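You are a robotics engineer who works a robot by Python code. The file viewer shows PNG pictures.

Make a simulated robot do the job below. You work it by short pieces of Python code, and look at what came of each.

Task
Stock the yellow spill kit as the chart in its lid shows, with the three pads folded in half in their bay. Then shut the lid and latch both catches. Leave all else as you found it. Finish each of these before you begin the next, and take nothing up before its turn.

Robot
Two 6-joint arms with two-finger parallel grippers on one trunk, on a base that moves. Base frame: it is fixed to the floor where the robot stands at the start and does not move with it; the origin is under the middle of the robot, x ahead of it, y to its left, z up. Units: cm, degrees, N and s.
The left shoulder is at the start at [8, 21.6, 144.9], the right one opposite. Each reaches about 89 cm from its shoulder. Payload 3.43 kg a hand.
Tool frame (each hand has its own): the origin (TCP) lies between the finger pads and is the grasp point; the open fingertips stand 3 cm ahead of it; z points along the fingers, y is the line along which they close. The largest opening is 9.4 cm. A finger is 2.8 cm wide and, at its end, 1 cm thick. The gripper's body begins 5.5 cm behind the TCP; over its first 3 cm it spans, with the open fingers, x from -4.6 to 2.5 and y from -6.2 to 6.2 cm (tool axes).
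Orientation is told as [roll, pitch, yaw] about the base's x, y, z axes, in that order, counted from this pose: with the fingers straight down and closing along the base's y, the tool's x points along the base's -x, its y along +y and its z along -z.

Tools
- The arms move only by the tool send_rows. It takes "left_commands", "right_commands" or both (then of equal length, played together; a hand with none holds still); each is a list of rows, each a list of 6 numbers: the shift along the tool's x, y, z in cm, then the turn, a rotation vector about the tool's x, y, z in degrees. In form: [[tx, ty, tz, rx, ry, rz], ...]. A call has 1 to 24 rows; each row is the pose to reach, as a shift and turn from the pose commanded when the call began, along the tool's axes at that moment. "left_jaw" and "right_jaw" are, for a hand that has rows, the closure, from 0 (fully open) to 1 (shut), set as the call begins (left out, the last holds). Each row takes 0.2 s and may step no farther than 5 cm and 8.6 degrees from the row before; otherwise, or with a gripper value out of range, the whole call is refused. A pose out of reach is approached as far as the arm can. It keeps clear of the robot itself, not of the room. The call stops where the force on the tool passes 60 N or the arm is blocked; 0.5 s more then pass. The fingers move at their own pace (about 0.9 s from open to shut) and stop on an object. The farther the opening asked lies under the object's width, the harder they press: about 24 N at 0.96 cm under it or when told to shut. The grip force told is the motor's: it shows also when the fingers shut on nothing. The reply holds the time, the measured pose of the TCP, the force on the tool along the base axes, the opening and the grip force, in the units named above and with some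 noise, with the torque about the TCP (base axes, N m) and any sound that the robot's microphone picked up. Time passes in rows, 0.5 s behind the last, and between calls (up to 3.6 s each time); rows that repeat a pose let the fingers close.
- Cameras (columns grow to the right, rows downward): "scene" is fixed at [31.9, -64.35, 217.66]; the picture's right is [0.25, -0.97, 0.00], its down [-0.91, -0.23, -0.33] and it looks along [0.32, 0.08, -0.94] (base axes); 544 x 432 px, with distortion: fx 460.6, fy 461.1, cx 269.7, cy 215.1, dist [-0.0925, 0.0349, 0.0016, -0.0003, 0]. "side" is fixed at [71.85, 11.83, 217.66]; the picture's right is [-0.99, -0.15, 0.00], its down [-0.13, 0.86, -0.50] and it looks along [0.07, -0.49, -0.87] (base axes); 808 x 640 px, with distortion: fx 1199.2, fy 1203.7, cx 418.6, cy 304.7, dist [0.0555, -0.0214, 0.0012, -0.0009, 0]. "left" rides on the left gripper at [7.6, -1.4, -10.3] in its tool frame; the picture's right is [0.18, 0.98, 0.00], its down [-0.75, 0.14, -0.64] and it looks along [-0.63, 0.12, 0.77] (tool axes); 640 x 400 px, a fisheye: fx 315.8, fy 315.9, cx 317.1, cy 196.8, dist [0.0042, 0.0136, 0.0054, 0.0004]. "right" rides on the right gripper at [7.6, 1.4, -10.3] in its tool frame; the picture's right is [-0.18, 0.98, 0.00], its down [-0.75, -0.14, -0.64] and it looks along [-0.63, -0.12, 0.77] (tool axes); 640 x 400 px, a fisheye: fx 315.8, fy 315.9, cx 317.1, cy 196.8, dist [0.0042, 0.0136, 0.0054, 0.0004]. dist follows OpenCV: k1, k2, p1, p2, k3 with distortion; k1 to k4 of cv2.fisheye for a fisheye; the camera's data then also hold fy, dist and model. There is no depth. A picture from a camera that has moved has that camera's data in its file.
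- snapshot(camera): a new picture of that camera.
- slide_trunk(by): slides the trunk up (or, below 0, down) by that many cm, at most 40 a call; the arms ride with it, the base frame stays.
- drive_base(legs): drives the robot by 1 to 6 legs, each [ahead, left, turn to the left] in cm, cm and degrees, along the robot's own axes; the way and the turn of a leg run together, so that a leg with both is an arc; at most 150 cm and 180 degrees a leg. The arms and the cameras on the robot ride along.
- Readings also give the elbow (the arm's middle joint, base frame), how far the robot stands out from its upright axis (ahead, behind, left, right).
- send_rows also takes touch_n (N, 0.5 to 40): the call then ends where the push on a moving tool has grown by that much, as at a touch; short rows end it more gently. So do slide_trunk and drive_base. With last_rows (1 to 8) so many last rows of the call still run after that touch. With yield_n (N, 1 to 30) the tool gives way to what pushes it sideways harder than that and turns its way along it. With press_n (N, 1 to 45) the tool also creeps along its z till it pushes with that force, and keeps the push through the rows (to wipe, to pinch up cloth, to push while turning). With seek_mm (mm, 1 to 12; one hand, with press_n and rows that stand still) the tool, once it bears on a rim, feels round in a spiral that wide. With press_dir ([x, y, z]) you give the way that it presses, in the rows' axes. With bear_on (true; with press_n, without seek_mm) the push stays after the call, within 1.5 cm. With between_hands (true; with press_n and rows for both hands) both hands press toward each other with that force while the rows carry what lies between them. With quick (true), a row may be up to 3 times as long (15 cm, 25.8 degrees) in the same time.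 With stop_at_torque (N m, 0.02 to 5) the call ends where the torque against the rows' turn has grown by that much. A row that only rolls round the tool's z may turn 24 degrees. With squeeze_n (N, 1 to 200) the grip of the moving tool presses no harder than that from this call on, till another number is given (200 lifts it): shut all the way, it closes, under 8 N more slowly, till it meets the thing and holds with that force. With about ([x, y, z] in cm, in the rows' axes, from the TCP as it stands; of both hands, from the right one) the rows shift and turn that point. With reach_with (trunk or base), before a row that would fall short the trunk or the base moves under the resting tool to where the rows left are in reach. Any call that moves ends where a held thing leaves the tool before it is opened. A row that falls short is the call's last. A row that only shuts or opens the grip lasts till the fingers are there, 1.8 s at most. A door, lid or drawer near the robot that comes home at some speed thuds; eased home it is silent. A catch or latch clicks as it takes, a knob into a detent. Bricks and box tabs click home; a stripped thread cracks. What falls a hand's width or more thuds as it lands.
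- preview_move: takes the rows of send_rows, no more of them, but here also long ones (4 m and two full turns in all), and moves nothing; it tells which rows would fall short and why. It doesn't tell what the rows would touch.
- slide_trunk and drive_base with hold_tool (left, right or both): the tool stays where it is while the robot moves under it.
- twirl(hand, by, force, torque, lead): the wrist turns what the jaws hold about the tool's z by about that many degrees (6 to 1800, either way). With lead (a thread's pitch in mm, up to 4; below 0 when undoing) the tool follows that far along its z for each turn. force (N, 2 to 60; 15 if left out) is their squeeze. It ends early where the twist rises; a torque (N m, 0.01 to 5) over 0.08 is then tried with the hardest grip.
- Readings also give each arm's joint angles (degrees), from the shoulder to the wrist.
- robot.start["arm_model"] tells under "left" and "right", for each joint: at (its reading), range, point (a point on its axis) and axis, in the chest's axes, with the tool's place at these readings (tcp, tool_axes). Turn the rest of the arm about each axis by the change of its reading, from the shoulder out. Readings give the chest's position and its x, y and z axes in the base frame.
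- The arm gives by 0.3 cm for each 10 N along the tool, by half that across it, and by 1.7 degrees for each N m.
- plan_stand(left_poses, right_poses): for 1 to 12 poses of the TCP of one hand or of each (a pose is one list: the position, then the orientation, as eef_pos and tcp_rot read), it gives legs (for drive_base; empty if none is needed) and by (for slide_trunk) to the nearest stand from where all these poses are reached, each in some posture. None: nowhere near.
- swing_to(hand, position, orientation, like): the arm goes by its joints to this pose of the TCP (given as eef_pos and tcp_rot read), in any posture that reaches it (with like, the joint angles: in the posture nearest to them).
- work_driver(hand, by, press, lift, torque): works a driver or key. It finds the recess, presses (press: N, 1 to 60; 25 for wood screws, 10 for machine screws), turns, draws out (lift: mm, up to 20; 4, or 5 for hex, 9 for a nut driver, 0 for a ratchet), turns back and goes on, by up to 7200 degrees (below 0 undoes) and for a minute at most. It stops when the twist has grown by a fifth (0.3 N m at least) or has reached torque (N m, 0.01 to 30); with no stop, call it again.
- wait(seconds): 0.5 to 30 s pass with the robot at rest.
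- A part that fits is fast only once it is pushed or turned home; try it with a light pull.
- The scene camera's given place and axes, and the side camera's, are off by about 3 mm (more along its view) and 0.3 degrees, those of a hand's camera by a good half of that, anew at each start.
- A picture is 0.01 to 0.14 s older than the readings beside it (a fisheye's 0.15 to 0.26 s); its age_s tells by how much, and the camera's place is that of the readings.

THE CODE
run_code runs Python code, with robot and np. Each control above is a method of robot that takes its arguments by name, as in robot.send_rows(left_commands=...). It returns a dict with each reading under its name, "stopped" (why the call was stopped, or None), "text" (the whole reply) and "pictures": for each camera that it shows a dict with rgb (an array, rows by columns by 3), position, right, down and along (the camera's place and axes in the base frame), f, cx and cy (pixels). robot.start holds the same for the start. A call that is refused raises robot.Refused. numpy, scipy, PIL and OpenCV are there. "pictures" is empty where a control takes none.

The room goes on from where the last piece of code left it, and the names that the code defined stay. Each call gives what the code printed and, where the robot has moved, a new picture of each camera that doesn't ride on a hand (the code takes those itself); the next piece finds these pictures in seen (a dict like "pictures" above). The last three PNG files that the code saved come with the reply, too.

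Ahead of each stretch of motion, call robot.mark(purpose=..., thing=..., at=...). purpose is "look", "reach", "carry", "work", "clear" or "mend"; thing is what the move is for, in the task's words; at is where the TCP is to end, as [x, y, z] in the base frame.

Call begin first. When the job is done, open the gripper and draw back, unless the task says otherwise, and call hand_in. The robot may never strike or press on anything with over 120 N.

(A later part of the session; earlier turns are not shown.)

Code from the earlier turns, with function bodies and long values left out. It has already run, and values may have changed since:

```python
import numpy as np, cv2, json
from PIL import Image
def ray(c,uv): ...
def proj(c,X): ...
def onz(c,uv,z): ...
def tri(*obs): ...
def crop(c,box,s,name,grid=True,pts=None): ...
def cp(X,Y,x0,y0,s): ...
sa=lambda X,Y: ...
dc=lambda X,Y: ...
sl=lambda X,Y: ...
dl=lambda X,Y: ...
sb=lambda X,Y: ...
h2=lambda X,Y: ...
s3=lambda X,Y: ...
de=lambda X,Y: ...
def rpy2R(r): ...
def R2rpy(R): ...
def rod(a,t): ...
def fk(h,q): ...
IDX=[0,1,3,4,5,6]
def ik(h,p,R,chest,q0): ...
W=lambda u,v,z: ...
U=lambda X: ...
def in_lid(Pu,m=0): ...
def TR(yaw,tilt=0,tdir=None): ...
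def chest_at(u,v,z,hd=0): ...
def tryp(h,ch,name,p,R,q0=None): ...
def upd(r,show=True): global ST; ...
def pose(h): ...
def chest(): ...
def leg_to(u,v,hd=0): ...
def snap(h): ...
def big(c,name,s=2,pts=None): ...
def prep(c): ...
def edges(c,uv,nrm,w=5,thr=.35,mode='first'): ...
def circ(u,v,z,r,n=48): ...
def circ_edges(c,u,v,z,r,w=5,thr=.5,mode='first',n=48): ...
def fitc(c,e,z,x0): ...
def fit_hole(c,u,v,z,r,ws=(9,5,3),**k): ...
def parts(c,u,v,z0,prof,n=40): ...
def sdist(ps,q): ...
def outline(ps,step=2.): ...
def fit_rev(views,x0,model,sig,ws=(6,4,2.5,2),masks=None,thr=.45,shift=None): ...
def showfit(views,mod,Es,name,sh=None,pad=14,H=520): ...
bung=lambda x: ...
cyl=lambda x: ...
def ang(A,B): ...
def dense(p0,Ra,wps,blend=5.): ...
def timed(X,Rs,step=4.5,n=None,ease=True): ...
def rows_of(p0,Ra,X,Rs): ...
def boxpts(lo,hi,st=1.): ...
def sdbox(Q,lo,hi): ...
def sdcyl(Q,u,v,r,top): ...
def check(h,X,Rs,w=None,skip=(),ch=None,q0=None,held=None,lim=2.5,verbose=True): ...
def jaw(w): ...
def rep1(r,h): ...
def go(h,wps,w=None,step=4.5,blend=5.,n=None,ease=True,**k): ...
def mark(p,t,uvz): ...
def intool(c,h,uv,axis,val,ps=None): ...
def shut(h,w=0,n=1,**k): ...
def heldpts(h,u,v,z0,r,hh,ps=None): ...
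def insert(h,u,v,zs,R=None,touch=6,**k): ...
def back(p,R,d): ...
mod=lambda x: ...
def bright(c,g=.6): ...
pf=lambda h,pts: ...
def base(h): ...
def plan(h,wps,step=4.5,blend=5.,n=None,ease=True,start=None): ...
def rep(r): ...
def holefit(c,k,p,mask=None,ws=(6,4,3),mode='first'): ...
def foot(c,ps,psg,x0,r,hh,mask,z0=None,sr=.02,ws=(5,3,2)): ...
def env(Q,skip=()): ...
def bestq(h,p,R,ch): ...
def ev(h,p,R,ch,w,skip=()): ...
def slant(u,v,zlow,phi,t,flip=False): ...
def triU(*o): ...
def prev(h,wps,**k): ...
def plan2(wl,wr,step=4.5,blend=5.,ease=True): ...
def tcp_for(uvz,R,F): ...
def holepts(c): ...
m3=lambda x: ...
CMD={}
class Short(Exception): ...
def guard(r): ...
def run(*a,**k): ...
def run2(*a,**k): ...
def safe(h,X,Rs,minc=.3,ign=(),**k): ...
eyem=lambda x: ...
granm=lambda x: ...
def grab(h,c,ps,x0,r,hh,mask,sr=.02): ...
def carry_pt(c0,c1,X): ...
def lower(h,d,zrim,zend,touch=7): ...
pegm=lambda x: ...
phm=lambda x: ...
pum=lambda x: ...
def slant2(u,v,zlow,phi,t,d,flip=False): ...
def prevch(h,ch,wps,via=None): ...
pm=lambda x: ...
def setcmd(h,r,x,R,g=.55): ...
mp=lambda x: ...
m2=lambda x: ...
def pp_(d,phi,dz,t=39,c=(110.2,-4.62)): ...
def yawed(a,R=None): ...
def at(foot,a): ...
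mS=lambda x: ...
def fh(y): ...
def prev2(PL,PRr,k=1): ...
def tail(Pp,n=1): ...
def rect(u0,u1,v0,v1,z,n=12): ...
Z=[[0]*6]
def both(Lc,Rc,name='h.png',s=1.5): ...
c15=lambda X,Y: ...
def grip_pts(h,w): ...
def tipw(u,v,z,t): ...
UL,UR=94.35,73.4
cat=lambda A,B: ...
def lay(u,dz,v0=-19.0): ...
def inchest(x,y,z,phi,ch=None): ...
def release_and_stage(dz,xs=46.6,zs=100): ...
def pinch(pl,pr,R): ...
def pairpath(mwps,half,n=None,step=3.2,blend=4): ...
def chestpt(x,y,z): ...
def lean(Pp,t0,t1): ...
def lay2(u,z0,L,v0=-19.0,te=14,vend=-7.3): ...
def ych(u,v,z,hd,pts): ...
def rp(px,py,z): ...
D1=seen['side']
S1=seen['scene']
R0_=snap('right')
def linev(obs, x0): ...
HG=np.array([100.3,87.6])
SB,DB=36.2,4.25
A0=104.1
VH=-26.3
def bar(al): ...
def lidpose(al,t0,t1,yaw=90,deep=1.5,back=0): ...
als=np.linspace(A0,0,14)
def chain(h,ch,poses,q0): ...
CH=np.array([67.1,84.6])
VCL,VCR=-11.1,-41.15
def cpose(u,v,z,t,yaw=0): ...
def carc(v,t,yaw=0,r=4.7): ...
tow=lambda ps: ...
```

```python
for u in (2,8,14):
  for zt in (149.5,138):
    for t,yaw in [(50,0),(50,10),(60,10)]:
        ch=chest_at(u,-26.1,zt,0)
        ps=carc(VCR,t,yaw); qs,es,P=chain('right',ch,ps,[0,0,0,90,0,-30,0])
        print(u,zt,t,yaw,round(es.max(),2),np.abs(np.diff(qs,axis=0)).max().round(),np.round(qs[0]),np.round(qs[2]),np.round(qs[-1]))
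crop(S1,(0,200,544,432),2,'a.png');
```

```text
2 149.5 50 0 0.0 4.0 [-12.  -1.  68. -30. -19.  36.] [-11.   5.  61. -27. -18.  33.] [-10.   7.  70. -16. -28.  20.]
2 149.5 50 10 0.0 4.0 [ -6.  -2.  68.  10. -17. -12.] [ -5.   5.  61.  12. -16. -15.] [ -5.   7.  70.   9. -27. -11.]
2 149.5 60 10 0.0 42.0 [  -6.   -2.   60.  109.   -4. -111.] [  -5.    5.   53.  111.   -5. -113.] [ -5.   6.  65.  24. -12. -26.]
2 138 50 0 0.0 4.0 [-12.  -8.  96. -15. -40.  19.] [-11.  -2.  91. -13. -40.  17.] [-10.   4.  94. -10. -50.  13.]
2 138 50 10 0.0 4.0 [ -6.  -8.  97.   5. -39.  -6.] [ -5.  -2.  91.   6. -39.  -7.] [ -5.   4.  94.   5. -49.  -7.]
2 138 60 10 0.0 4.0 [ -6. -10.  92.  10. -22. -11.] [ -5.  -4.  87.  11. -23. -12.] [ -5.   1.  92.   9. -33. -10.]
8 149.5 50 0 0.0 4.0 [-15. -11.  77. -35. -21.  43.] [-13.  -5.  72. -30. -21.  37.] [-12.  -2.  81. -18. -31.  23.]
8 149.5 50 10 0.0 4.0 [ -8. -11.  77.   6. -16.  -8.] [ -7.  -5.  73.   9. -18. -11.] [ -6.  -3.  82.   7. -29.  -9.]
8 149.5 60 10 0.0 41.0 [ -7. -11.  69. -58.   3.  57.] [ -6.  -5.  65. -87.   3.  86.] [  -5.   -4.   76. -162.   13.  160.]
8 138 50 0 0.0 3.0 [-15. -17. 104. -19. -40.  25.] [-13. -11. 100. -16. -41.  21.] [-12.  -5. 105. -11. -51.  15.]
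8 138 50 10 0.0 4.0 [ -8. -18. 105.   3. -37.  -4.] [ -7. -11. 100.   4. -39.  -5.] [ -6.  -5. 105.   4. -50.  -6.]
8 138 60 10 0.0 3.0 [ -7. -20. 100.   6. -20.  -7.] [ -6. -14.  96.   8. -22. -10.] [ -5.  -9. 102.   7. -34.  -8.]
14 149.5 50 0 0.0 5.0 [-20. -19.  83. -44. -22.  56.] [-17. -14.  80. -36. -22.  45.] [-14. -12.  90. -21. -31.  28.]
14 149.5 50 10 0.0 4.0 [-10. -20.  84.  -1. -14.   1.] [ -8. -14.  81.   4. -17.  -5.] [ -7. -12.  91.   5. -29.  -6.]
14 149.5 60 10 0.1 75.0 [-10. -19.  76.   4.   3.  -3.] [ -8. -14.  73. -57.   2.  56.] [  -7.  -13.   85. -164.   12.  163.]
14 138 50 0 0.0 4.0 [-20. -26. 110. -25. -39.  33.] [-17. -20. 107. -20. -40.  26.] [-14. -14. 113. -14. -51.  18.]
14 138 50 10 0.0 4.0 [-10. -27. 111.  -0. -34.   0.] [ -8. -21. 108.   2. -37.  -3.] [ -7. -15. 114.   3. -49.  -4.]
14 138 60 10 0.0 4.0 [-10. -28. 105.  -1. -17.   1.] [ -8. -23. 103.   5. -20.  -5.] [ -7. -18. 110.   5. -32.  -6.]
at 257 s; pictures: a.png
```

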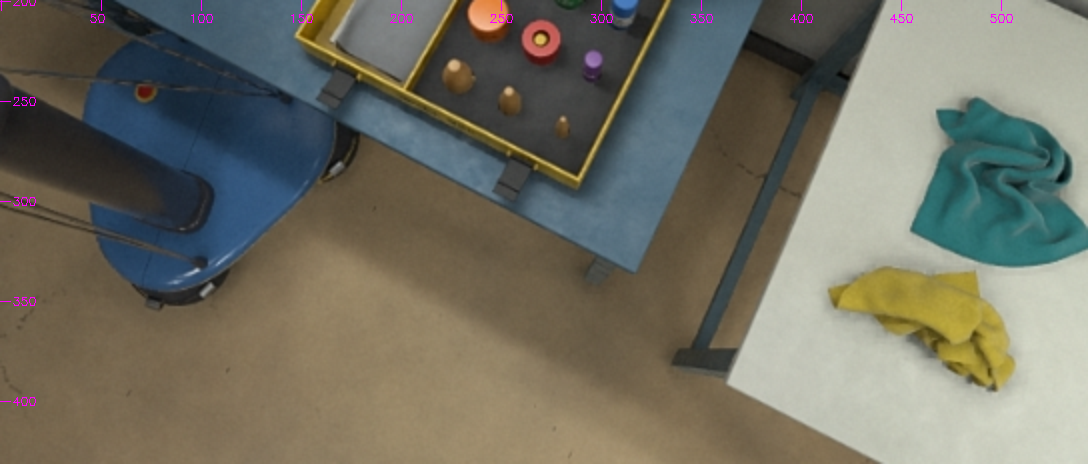

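```python
VH=-24.8; T0,T1=26,52
pg,Rg=lidpose(A0,T0,T1,deep=1.6); pp=pg-5.5*Rg[:,2]; print(U(pg),U(pp))
wl1=[tipw(UL,-6.8,88.9,12),tipw(UL-.5,-6,93.5,5)]; wr1=[tipw(UR,-6.8,88.9,12),tipw(UR,-7,93.5,5)]
A=plan('left',wl1,n=5,ease=False); B=plan('right',wr1,n=5,ease=False)
pw=chestpt(40,19,101); print(np.round(pw,1))
wl2=[(pw,TR(-31,50))]; wr2=[((80,-13,108),TR(30,14,0)),((98,-22,126),TR(72,26,0)),(tuple(U(pp)),Rg)]
B2=plan('right',wr2,start=(B[0][-1],B[1][-1]),step=4.2); n2=len(B2[0]); print(n2)
A2=plan('left',wl2,start=(A[0][-1],A[1][-1]),n=11); A2=tail(A2,n2-11)
A=cat(A,A2); B=cat(B,B2)
qa=check('left',*A,w=2.0); qb=check('right',*B,w=2.0); print(prev2(A,B))
print(np.round(qb[2][:,IDX])); print(np.round(qa[2][:,IDX])[::3]); print(np.round(U(B[0]),1))
ps=[lidpose(a,T0,T1,deep=1.6) for a in np.linspace(A0,0,22)]; qs,es,P=chain('right',chest(),ps,qb[2][-1]); print(np.round(qs),es.max())
print(robot.preview_move(right_commands=rows_of(*base('right'),np.array([B[0][6],B[0][12],pp]+[p for p,R in ps[:21]]),np.array([B[1][6],B[1][12],Rg]+[R for p,R in ps[:21]])))['text'])
```

```text
[112.54 -24.8  123.11] [110.13 -24.8  128.06]
[ 85.3   7.2 101. ]
15
check left n=20 ikerr 0.00 qend [ -9. -31. 123. -10. -43.  13.] maxdq 8.0 {'fing-kit': (0.7, 0)}
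check right n=20 ikerr 0.00 qend [ -19.   66.   46.    5.  -86. -101.] maxdq 13.0 {'fing-kit': (0.7, 0)}
every row is in reach
[[ -45.    4.   84.  -13.  -91.   15.]
 [ -45.    3.   88.  -12.  -94.   14.]
 [ -44.    3.   92.  -11.  -98.   12.]
 [ -43.    2.   97.   -8. -101.   10.]
 [ -41.    2.  101.   -5. -104.    9.]
 [ -39.    3.  103.   -5. -104.    3.]
 [ -37.    3.  106.   -5. -105.   -6.]
 [ -34.    5.  109.   -4. -106.  -15.]
 [ -31.    7.  112.   -2. -107.  -25.]
 [ -28.   10.  112.    1. -108.  -34.]
 [ -26.   15.  111.    1. -110.  -42.]
 [ -25.   20.  108.    1. -111.  -50.]
 [ -23.   25.  105.    2. -111.  -58.]
 [ -22.   31.  101.    2. -110.  -65.]
 [ -21.   36.   97.    4. -109.  -72.]
 [ -19.   42.   91.    5. -107.  -80.]
 [ -19.   48.   80.    5. -103.  -87.]
 [ -19.   55.   67.    5.  -97.  -93.]
 [ -19.   62.   54.    5.  -90.  -98.]
 [ -19.   66.   46.    5.  -86. -101.]]
[[ -7.  16.  68.  11. -76.  36.]
 [ -9.  16.  79.   6. -90.  40.]
 [-11.   9.  93.   0. -92.  37.]
 [-12.  -6. 110.  -6. -81.  29.]
 [-12. -21. 120. -10. -61.  21.]
 [ -9. -31. 123. -10. -43.  13.]
 [ -9. -31. 123. -10. -43.  13.]]
[[ 73.4  -6.5  88.7]
 [ 73.4  -6.3  90.6]
 [ 73.4  -6.3  92.6]
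 [ 73.4  -6.5  94.5]
 [ 73.4  -6.7  96.5]
 [ 74.3  -7.6  98. ]
 [ 75.7  -8.9 100.4]
 [ 77.2 -10.4 103.1]
 [ 78.8 -11.8 105.9]
 [ 80.9 -13.3 108.7]
 [ 83.5 -14.8 111.5]
 [ 86.3 -16.2 114.3]
 [ 89.1 -17.6 117.1]
 [ 91.9 -18.9 119.9]
 [ 94.7 -20.3 122.7]
 [ 97.8 -21.7 125.1]
 [101.5 -22.8 126.5]
 [105.5 -23.7 127.3]
 [108.5 -24.4 127.8]
 [110.1 -24.8 128.1]]
[[ -19.   75.   18.    5.  -67. -102.]
 [ -19.   61.   49.    6.  -83. -101.]
 [ -18.   54.   65.    6.  -90. -101.]
 [ -17.   48.   77.    7.  -96. -101.]
 [ -16.   43.   87.    7.  -99. -101.]
 [ -15.   38.   96.    8. -102. -101.]
 [ -14.   33.  104.    9. -105. -102.]
 [ -13.   29.  111.   10. -106. -102.]
 [ -11.   23.  117.   12. -106. -103.]
 [ -10.   18.  123.   13. -105. -104.]
 [  -8.   12.  127.   14. -103. -105.]
 [  -6.    7.  131.   16. -100. -107.]
 [  -3.    0.  134.   18.  -96. -109.]
 [  -1.   -6.  135.   20.  -91. -113.]
 [   2.  -12.  135.   22.  -86. -117.]
 [   6.  -17.  134.   25.  -80. -122.]
 [   9.  -22.  132.   28.  -74. -129.]
 [  12.  -25.  128.   32.  -69. -135.]
 [  16.  -27.  124.   37.  -64. -143.]
 [  19.  -28.  119.   42.  -61. -151.]
 [  22.  -29.  113.   47.  -58. -159.]
 [  24.  -28.  106.   52.  -55. -167.]] 3.1016895944710956e-09
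right hand would fall short: row 23, 24 (row 23: the arm would meet the robot's body; short by 0.4 cm and 0.0 degrees; no clear posture reaches the last pose from here; it does with the base -7.1 cm ahead and 7.1 to the left; it does with the tool turned by [-9.0, 2.0, -12.0] degrees about the base axes; with reach_with the robot looks for a place from which the rows are in reach)
at 257 s; pictures: scene, side
```

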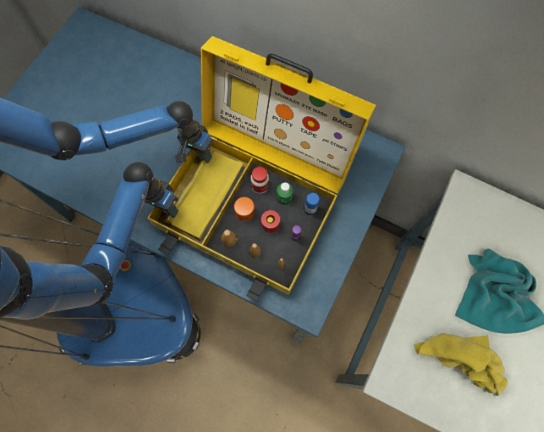

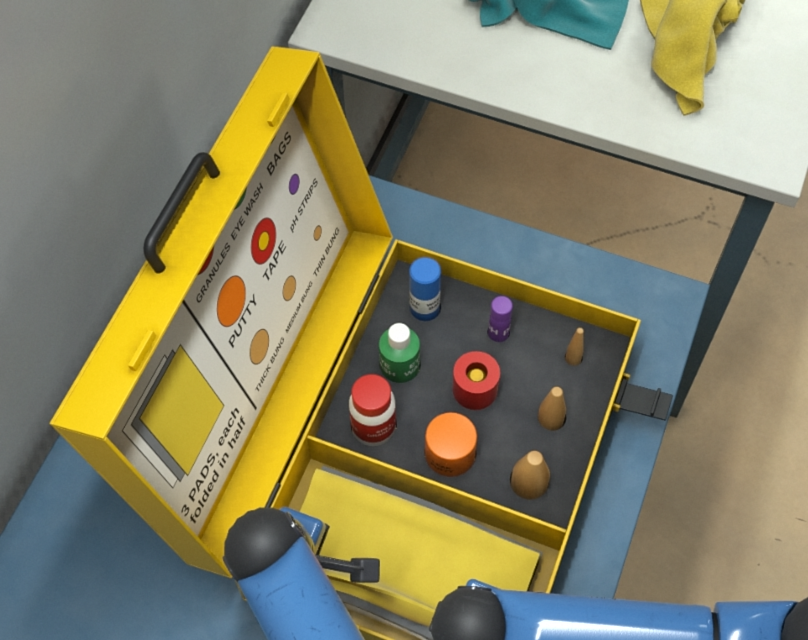

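```python
def prevpath(h,ch,poses,via=[]):
    c0,R0c=chest(); c1,R1c=ch; M=R0c@R1c.T
    Xs=[p for p,R in via]+[c0+M@(p-c1) for p,R in poses]; Rs=[R for p,R in via]+[M@R for p,R in poses]
    t=robot.preview_move(**{h+'_commands':rows_of(*base(h),np.array(Xs),np.array(Rs))})['text']; return 'ok' if t.startswith('every row') else t[28:130]
via=[(B[0][6],B[1][6]),(B[0][12],B[1][12])]
VH=-26.3
for st in [(31,-5,0),(31,-9,0),(31,-13,0),(32,-17,0),(33,-5,-12),(34,-10,-12),(36,-8,-22),(37,-14,-22),(29,-10,10)]:
    ch=chest_at(st[0],st[1],149.5,st[2])
    for t0,t1 in [(22,50),(22,60)]:
        ps=[lidpose(A0,t0,t1,deep=1.6,back=5)]+[lidpose(a,t0,t1,deep=1.6) for a in np.linspace(A0,0,14)]+[lidpose(0,t0,t1,deep=1.6,back=b) for b in (2,4)]
        qs,es,P=chain('right',ch,ps,[0,60,0,60,0,-80,-60])
        print(st,t0,t1,round(es.max(),2),np.round(qs[1]),np.round(qs[-3]),np.round(qs[-1]),prevpath('right',ch,ps,via))
```

```text
(31, -5, 0) 22 50 0.0 [ -0.  65.  40.  -0. -83. -90.] [ -2. -41. 112.  -4. -22. -85.] [ -3. -47. 119.  -6. -22. -83.] ok
(31, -5, 0) 22 60 0.0 [ -0.  65.  40.  -0. -83. -90.] [ -2. -41. 106. -24.  -5. -65.] [ -6. -48. 111. -54.  -6. -34.] ok
(31, -9, 0) 22 50 0.0 [ -4.  65.  39.  -1. -83. -86.] [-27. -39. 112. -41. -33. -36.] [-40. -45. 118. -47. -42. -23.] ok
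(31, -9, 0) 22 60 0.0 [ -4.  65.  39.  -1. -83. -86.] [-35. -39. 105. -71. -32.  -2.] [-59. -44. 111. -69. -53.   8.] ok
(31, -13, 0) 22 50 0.0 [ -7.  67.  37.  -3. -81. -83.] [-45. -36. 110. -49. -47. -19.] [-58. -40. 117. -51. -57. -11.] ok
(31, -13, 0) 22 60 0.0 [ -7.  67.  37.  -3. -81. -83.] [-54. -36. 104. -68. -49.   3.] [-73. -39. 109. -65. -66.  10.]  row 19 (row 19: the arm would meet the robot's body; short by 2.3 cm and 0.0 degrees; no clear postur
(32, -17, 0) 22 50 0.0 [-11.  65.  39.  -4. -83. -80.] [-60. -32. 109. -51. -59. -10.] [-71. -35. 115. -51. -69.  -4.]  row 18, 19 (row 18: the arm would meet the robot's body; short by 1.0 cm and 0.0 degrees; no clear po
(32, -17, 0) 22 60 0.0 [-11.  65.  39.  -4. -83. -80.] [-68. -31. 102. -65. -62.   7.] [-83. -34. 108. -62. -76.  11.]  row 17, 18, 19 (row 17: the arm would meet the robot's body; short by 4.9 cm and 3.0 degrees; no clea
(33, -5, -12) 22 50 0.48 [-13.  78.  12.  -0. -67. -89.] [-20. -37. 111. -14. -25. -73.] [-22. -43. 118. -18. -27. -67.]  row 4 (row 4: the arm is stretched; short by 1.2 cm and 0.0 degrees; another posture of the arm reach
(33, -5, -12) 22 60 0.48 [-13.  78.  12.  -0. -67. -89.] [-21. -37. 105. -47. -11. -39.] [-28. -44. 111. -60. -16. -23.]  row 4 (row 4: the arm is stretched; short by 1.2 cm and 0.0 degrees; another posture of the arm reach
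(34, -10, -12) 22 50 0.0 [-17.  76.  17.  -2. -71. -84.] [-45. -35. 110. -43. -38. -31.] [-56. -40. 117. -47. -47. -22.] ok
(34, -10, -12) 22 60 0.0 [-17.  76.  17.  -2. -71. -84.] [-52. -36. 104. -68. -37.  -4.] [-69. -40. 110. -67. -52.   4.]  row 19 (row 19: the arm would meet the robot's body; short by 1.0 cm and 0.0 degrees; no clear postur
(36, -8, -22) 22 50 1.33 [-26.  78.  12.  -2. -66. -86.] [-44. -34. 110. -32. -32. -48.] [-50. -40. 117. -37. -37. -40.]  row 4 (row 4: the arm is stretched; short by 3.8 cm and 0.0 degrees; another posture of the arm reach
(36, -8, -22) 22 60 1.33 [-26.  78.  12.  -2. -66. -86.] [-48. -35. 104. -63. -25. -15.] [-59. -40. 110. -67. -35.  -7.]  row 4 (row 4: the arm is stretched; short by 3.8 cm and 0.0 degrees; another posture of the arm reach
(37, -14, -22) 22 50 1.08 [-31.  78.  12.  -4. -67. -81.] [-67. -30. 108. -46. -48. -23.] [-76. -34. 115. -48. -57. -17.]  row 4, 16, 17, 18, 19 (row 4: the arm is stretched; short by 3.1 cm and 0.0 degrees; no clear posture
(37, -14, -22) 22 60 1.08 [-31.  78.  12.  -4. -67. -81.] [-73. -31. 102. -66. -48.  -2.] [-86. -35. 108. -65. -60.   3.]  row 4, 16, 17, 18, 19 (row 4: the arm is stretched; short by 3.1 cm and 0.0 degrees; no clear posture
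(29, -10, 10) 22 50 0.0 [  7.  60.  49.  -1. -88. -87.] [-18. -42. 112. -43. -32. -32.] [-35. -47. 119. -51. -45. -16.] ok
(29, -10, 10) 22 60 0.0 [  7.  60.  49.  -1. -88. -87.] [-29. -42. 106. -74. -35.   3.] [-66. -46. 111. -67. -66.  16.] ok
at 257 s; pictures: scene, side
```

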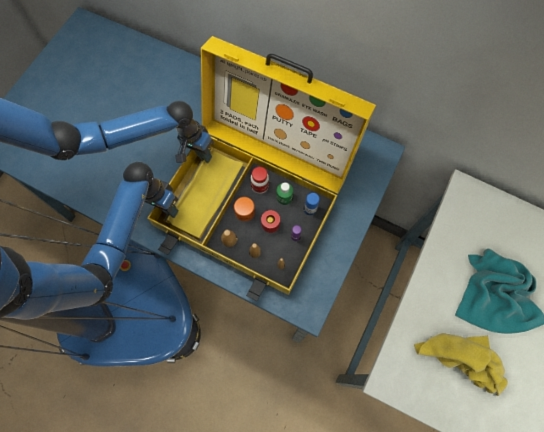

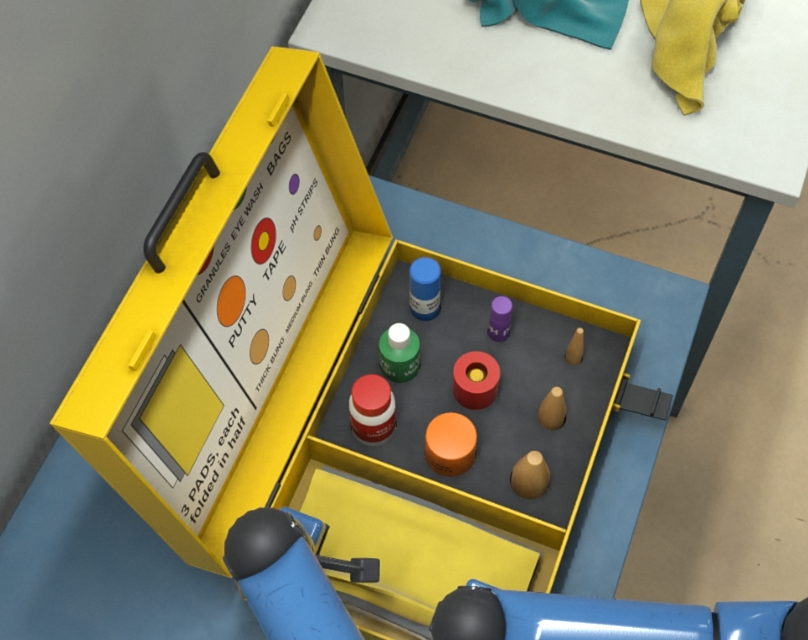

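```python
A=plan('left',wl1,n=5,ease=False); B=plan('right',wr1,n=5,ease=False)
wl2=[(chestpt(45,19,101),TR(-31,48))]; wr2=[(chestpt(43,-5,104),TR(15,15,-31))]
A=cat(A,plan('left',wl2,start=(A[0][-1],A[1][-1]),n=8)); B=cat(B,plan('right',wr2,start=(B[0][-1],B[1][-1]),n=8))
qa=safe('left',*A,w=2.0); qb=safe('right',*B,w=2.0); t=prev2(A,B); print(t); assert t.startswith('every')
mark('clear','yellow pad',np.mean([wl2[0][0],wr2[0][0]],0))
upd(robot.send_rows(left_commands=Z,right_commands=Z,left_jaw=jaw(2.0),right_jaw=jaw(2.0)))
r=run2(A,B)
Lc=snap('left'); Rc=snap('right'); both(Lc,Rc)
```

```text
check left n=13 ikerr 0.00 qend [ -7. -22. 119.  -6. -49.   8.] maxdq 9.0 {'fing-kit': (0.7, 0)}
check right n=13 ikerr 0.00 qend [ -29.    0.  116.   -7. -103.  -19.] maxdq 4.0 {'fing-kit': (0.7, 0)}
every row is in reach
t=257.6 stop=None
 l uvz=[94.36 -6.61 86.76] rot=[-13.9, 0.1, -12.5] F=[-0.97  0.19  2.  ] w=2.01 g=0.0 q=[-7.2, 17.0, 0.0, 62.8, 11.6, -71.5, 35.2]
 r uvz=[73.37 -6.62 86.73] rot=[-13.9, -0.1, -12.5] F=[-1.16  1.07  1.7 ] w=2.01 g=0.0 q=[-45.6, 4.1, 0.0, 79.8, -13.5, -87.5, 15.7]
t=260.8 stop=None
 l uvz=[ 89.61   4.7  101.01] rot=[0.0, -48.0, -43.5] F=[ 0.16 -1.6   0.8 ] w=2.02 g=0.1 q=[-6.6, -21.9, 0.0, 118.9, -6.4, -49.3, 8.5]
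 r uvz=[ 75.65 -14.94 104.02] rot=[-10.9, -10.4, 3.2] F=[-0.5  -0.52 -1.5 ] w=2.01 g=0.1 q=[-29.2, 0.2, 0.0, 115.6, -7.4, -102.6, -18.9]
at 261 s; pictures: scene, side, h.png
```

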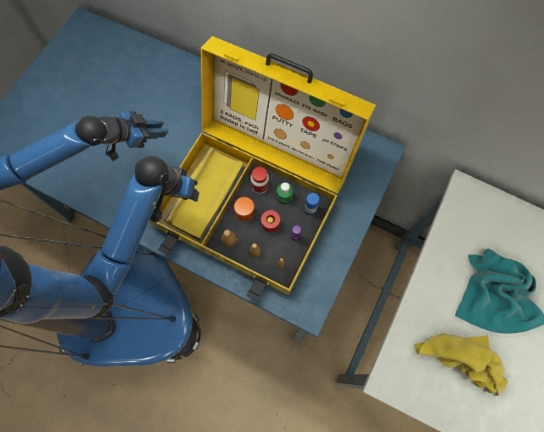

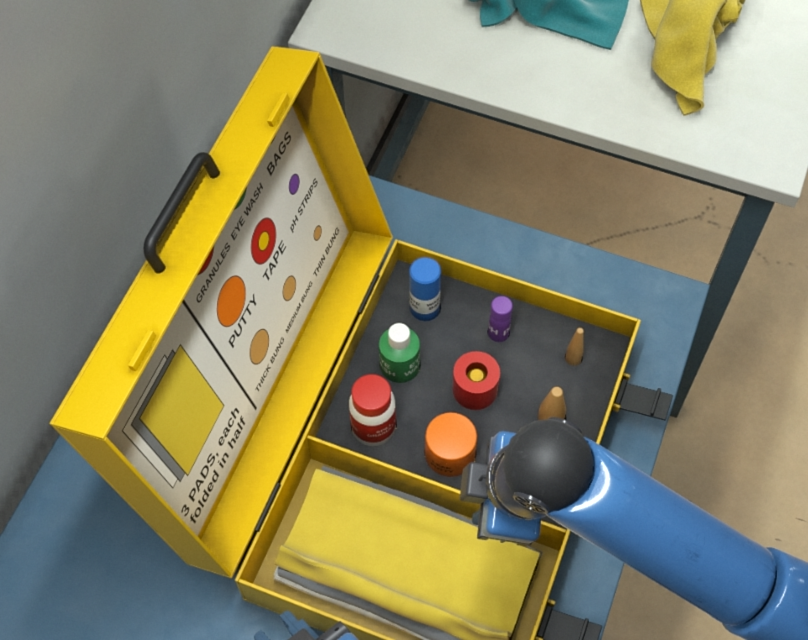

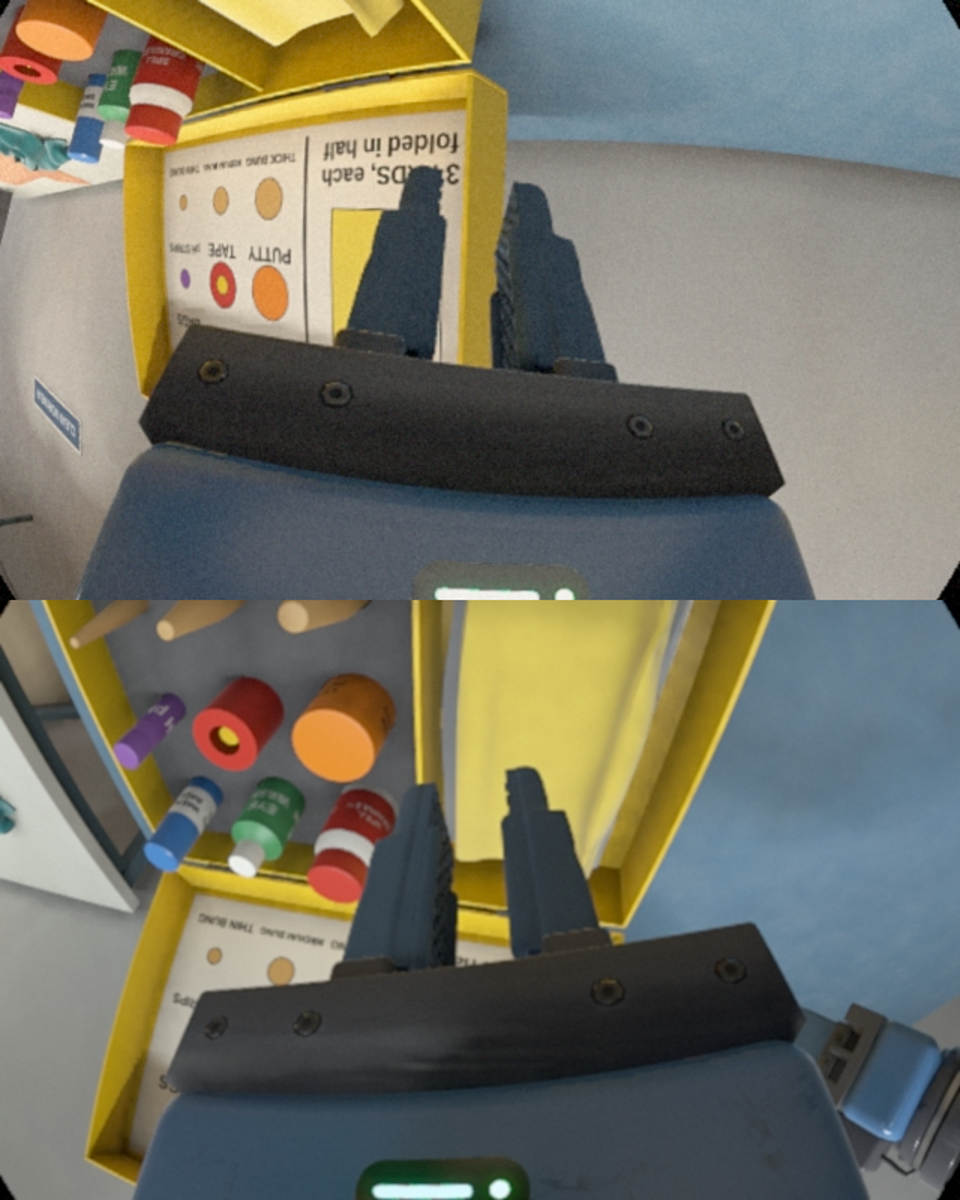

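```python
D2=seen['side']; S2=seen['scene']
crop(D2,(250,440,570,640),4,'a.png'); crop(Lc,(110,0,330,90),5,'b.png'); crop(Rc,(270,0,500,220),4,'c.png');
```

```text
at 261 s; pictures: a.png, b.png, c.png
```

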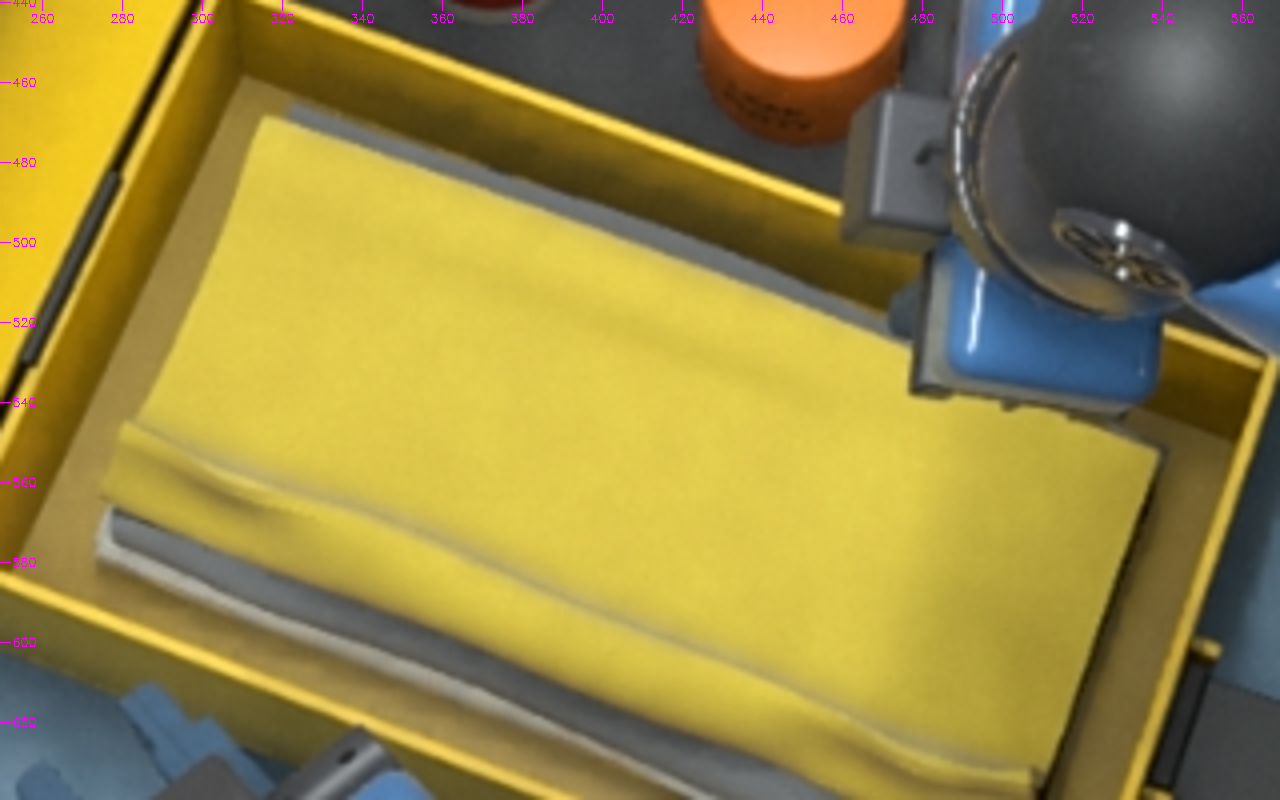

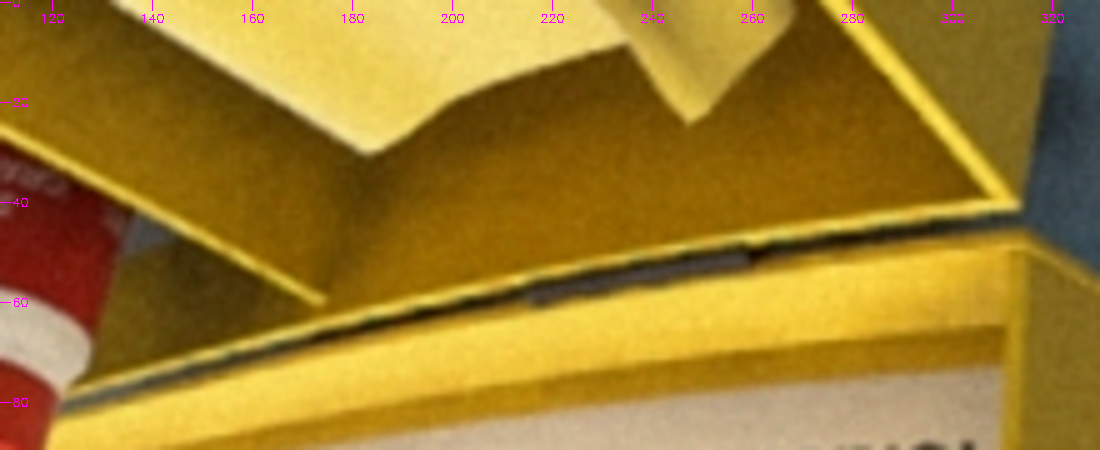

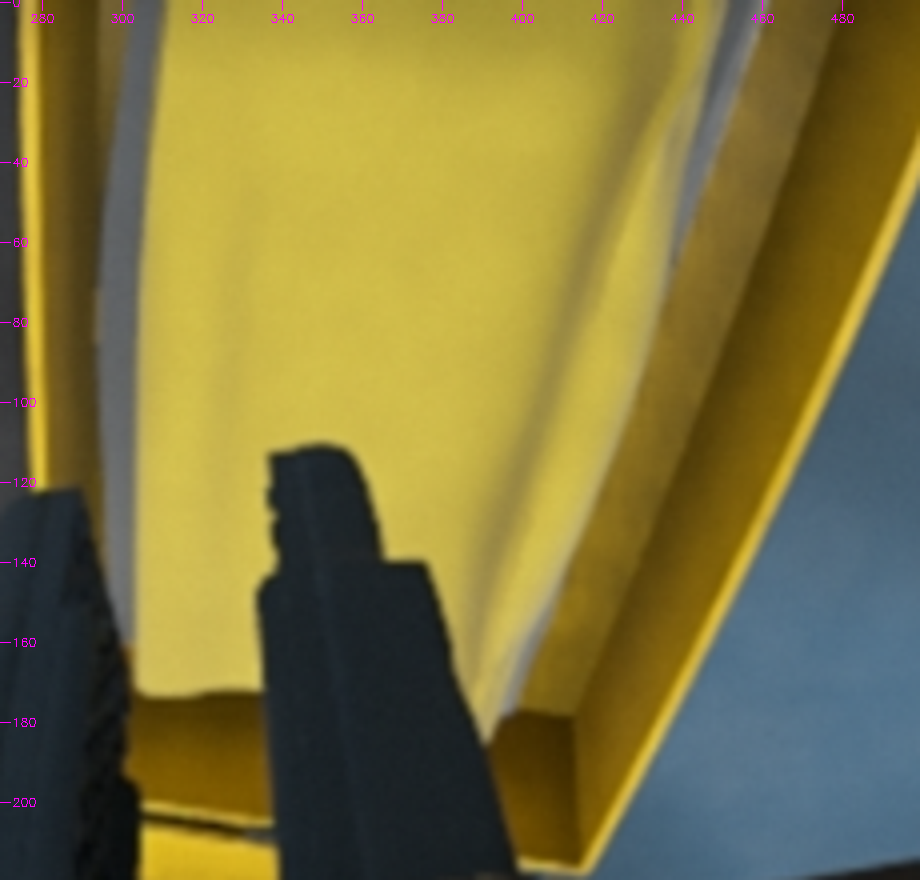

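```python
for nm,o in [('free corner',[(D2,(315.5,468.3)),(Lc,(183,30)),(Rc,(303,173))]),('kink',[(D2,(308,490)),(Lc,(200,19))]),('ridge top',[(D2,(280,545)),(Lc,(247.5,24)),(Rc,(391,185))]),('fold edge',[(D2,(274.5,563)),(Lc,(269,1))]),('ridge foot',[(D2,(284,542)),(Lc,(235,8))])]:
    X,e=triU(*o); print(nm,np.round(X,2),e)
print('near free corner',np.round(U(onz(D2,(539,551.5),82.9)),1),' grey far corner',np.round(U(onz(D2,(322,465),82.2)),1))
crop(S2,(155,135,255,245),9,'a.png');
im=bright(D2,1.0)[440:640,250:570].astype(float); g=im.mean(2); g=cv2.GaussianBlur(g,(0,0),1.0); lo,hi=np.percentile(g[60:130,90:220],[0.5,99.5])
Image.fromarray(np.clip((g-lo+12)/(hi-lo+16)*255,0,255).astype(np.uint8)).resize((1280,800),Image.BICUBIC).save('b.png')
```

```text
free corner [ 98.25 -18.61  83.96] [0.12, 0.14, 0.08]
kink [ 98.26 -16.19  83.  ] [0.08, 0.08]
ridge top [97.13 -7.52 86.  ] [0.93, 0.48, 1.28]
fold edge [98.25 -6.76 83.13] [0.11, 0.11]
ridge foot [97.69 -9.61 83.84] [0.68, 0.68]
near free corner [ 70.4 -18.9  82.9]  grey far corner [ 98.2 -19.9  82.2]
at 261 s; pictures: a.png, b.png
```

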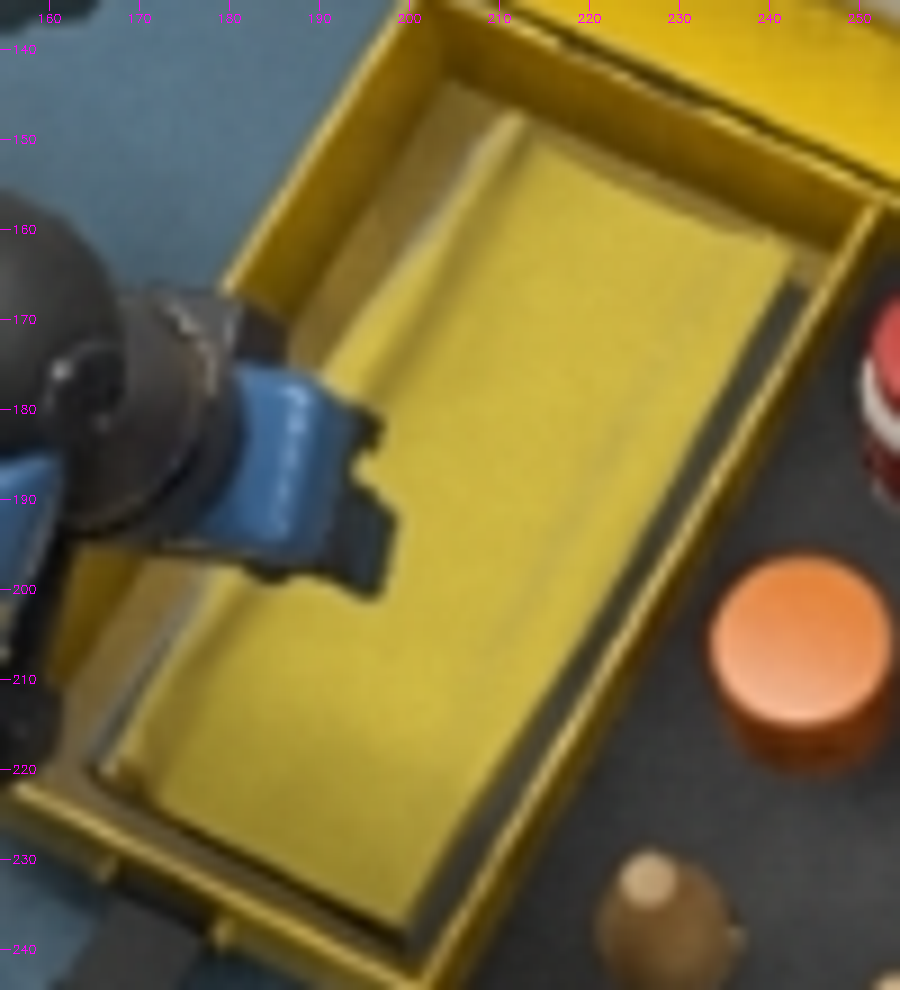

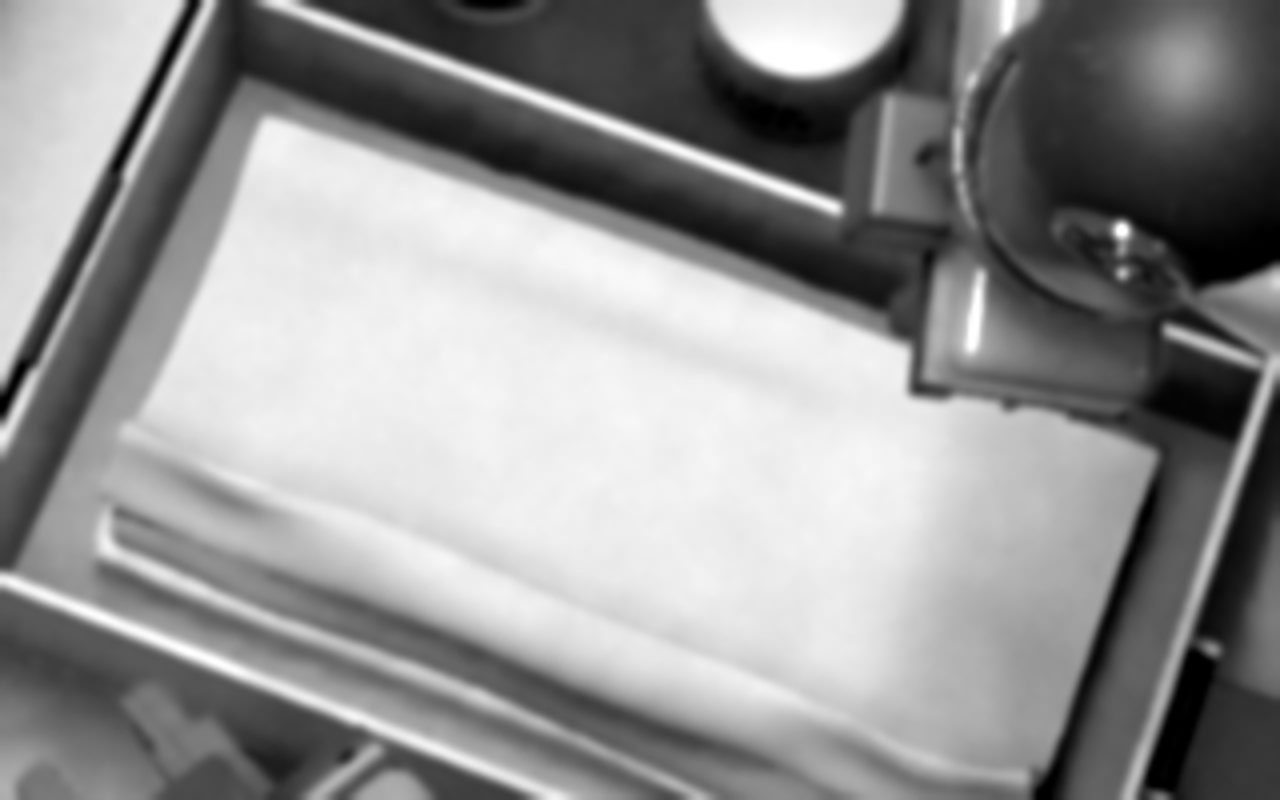

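```python
def cam_at(C,h,p,R):
    p0,R0=pose(h); M=R@R0.T; D=dict(C); D['position']=p+M@(np.array(C['position'])-p0)
    for k in('right','down','along'): D[k]=M@np.array(C[k])
    return D
def onu(C,px,u):
    d=U(ray(C,px)); p=U(C['position']); return p+d*(u-p[0])/d[0]
Rold=cam_at(Rc,'right',np.array([70.16,-22.53,86.75]),rpy2R([-14.0,-0.1,-12.5])); Lold=cam_at(Lc,'left',np.array([90.64,-27.22,86.76]),rpy2R([-14.0,0.1,-12.5]))
for nm,px in [('corner',(195,765)),('mid',(300,738)),('foot',(420,718)),('apex',(445,743)),('foot2',(465,712)),('tail',(500,700)),('greycorner',(215,745)),('greyfold',(528,697)),('whitefold',(555,697))]:
    q=(px[0]/1.5,(px[1]-600)/1.5); print(nm,np.round(onu(Rold,q,70.0),1),np.round(U(onz(Rold,q,82.8)),1))
for nm,px in [('corner',(203,231)),('kink',(270,238)),('e',(400,273)),('edge mid',(183,10))]:
    q=(px[0]/1.5,px[1]/1.5); print('L',nm,np.round(onu(Lold,q,98.0),1),np.round(U(onz(Lold,q,83.)),1))
g=bright(D1,1.0)[440:640,250:570].astype(float).mean(2); g=cv2.GaussianBlur(g,(0,0),1.0); lo,hi=np.percentile(g[60:130,90:220],[0.5,99.5])
Image.fromarray(np.clip((g-lo+12)/(hi-lo+24)*255,0,255).astype(np.uint8)).resize((1280,800),Image.BICUBIC).save('b.png')
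crop(R0_,(260,0,480,130),5,'a.png');
```

```text
corner [ 70.  -18.   84.2] [ 70.5 -19.8  82.8]
mid [ 70.  -12.9  83.7] [ 70.3 -13.6  82.8]
foot [70.  -8.4 83.6] [70.3 -8.8 82.8]
apex [70.  -6.9 85.8] [71.2 -8.1 82.8]
foot2 [70.  -7.  83.5] [70.2 -7.3 82.8]
tail [70.  -6.1 82.7] [70.  -6.1 82.8]
greycorner [ 70.  -18.6  82.3] [ 69.8 -18.   82.8]
greyfold [70.  -5.3 82.6] [69.9 -5.2 82.8]
whitefold [70.  -4.5 82.8] [70.  -4.5 82.8]
L corner [ 98.  -18.6  84.6] [ 99.4 -20.2  83. ]
L kink [ 98.  -15.6  83.7] [ 98.6 -16.1  83. ]
L e [98.  -9.9 83.4] [ 98.3 -10.   83. ]
L edge mid [ 98.  -72.6  32.4] [ 89.2 -20.2  83. ]
at 261 s; pictures: b.png, a.png
```

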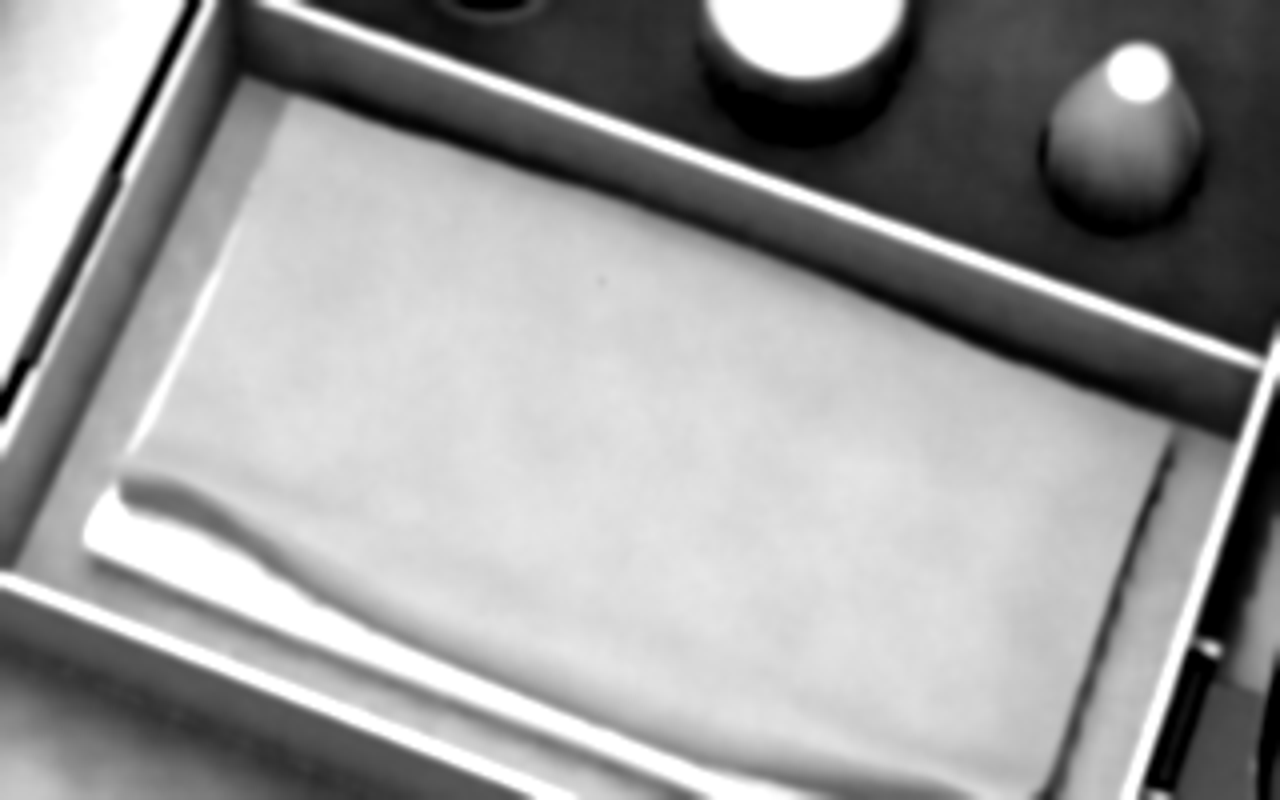

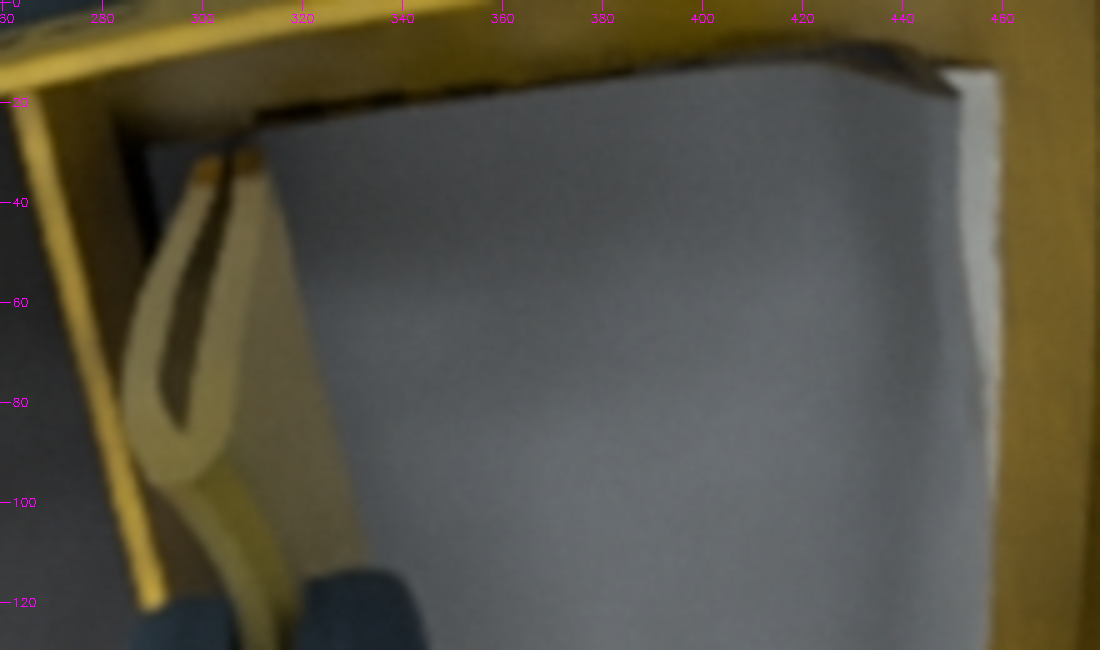

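```python
VH=-26.3; T0,T1=22,50
pg,Rg=lidpose(A0,T0,T1,deep=1.5); pp=pg-5.5*Rg[:,2]
mark('reach','lid',U(pg))
r=upd(robot.drive_base(legs=[leg_to(31,-7,0)])); CMD.clear(); assert not r['stopped']
print(U(chest()[0]))
B=plan('right',[((84,-17,114),TR(62,20,0)),((99,-23.5,126.5),TR(82,22,0)),(tuple(U(pp)),Rg)],step=4.3)
qb=check('right',*B,w=3.0); print(np.round(qb[2][:,IDX])); print(np.round(U(B[0]),1))
print(robot.preview_move(right_commands=rows_of(*base('right'),*B))['text'])
ps=[lidpose(a,T0,T1,deep=1.5) for a in np.linspace(A0,0,16)]+[lidpose(0,T0,T1,deep=1.5,back=4)]
print(prevpath('right',chest(),ps,[(B[0][4],B[1][4]),(B[0][8],B[1][8]),(pp,Rg)]))
```

```text
t=263.4 stop=None
 l uvz=[ 75.83  12.92 101.03] rot=[0.1, -48.0, -12.0] F=[ 0.22 -1.9   0.5 ] w=2.02 g=0.1 q=[-6.6, -21.9, 0.0, 118.9, -6.4, -49.4, 8.6]
 r uvz=[ 74.18 -11.09 104.01] rot=[-10.8, -10.4, 34.7] F=[ 0.52 -1.42 -1.  ] w=2.01 g=0.0 q=[-29.2, 0.2, 0.0, 115.6, -7.5, -102.6, -18.9]
[ 31.09  -6.73 149.54]
check right n=13 ikerr 0.00 qend [ -1.  62.  55.  -1. -95. -89.] maxdq 12.0 {}
[[ -27.    2.  116.   -7. -104.  -24.]
 [ -24.    5.  117.   -7. -106.  -31.]
 [ -20.    9.  117.   -7. -109.  -39.]
 [ -17.   14.  116.   -6. -111.  -47.]
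 [ -14.   19.  114.   -5. -113.  -54.]
 [ -11.   24.  110.   -5. -114.  -60.]
 [  -9.   30.  106.   -4. -115.  -66.]
 [  -7.   35.  101.   -3. -115.  -71.]
 [  -5.   41.   94.   -2. -113.  -77.]
 [  -3.   47.   85.   -2. -110.  -81.]
 [  -2.   53.   73.   -1. -104.  -84.]
 [  -1.   59.   62.   -1.  -99.  -87.]
 [  -1.   62.   55.   -1.  -95.  -89.]]
[[ 75.6 -12.  105.5]
 [ 78.  -13.4 107.9]
 [ 80.7 -15.  110.6]
 [ 83.4 -16.5 113.3]
 [ 86.3 -18.  115.9]
 [ 89.2 -19.3 118.4]
 [ 92.2 -20.6 120.8]
 [ 95.2 -21.9 123.3]
 [ 98.4 -23.1 125.5]
 [102.1 -24.2 126.9]
 [106.1 -25.2 127.5]
 [109.  -25.9 127.9]
 [110.6 -26.3 128.2]]
every row is in reach
ok
at 263 s; pictures: scene, side
```

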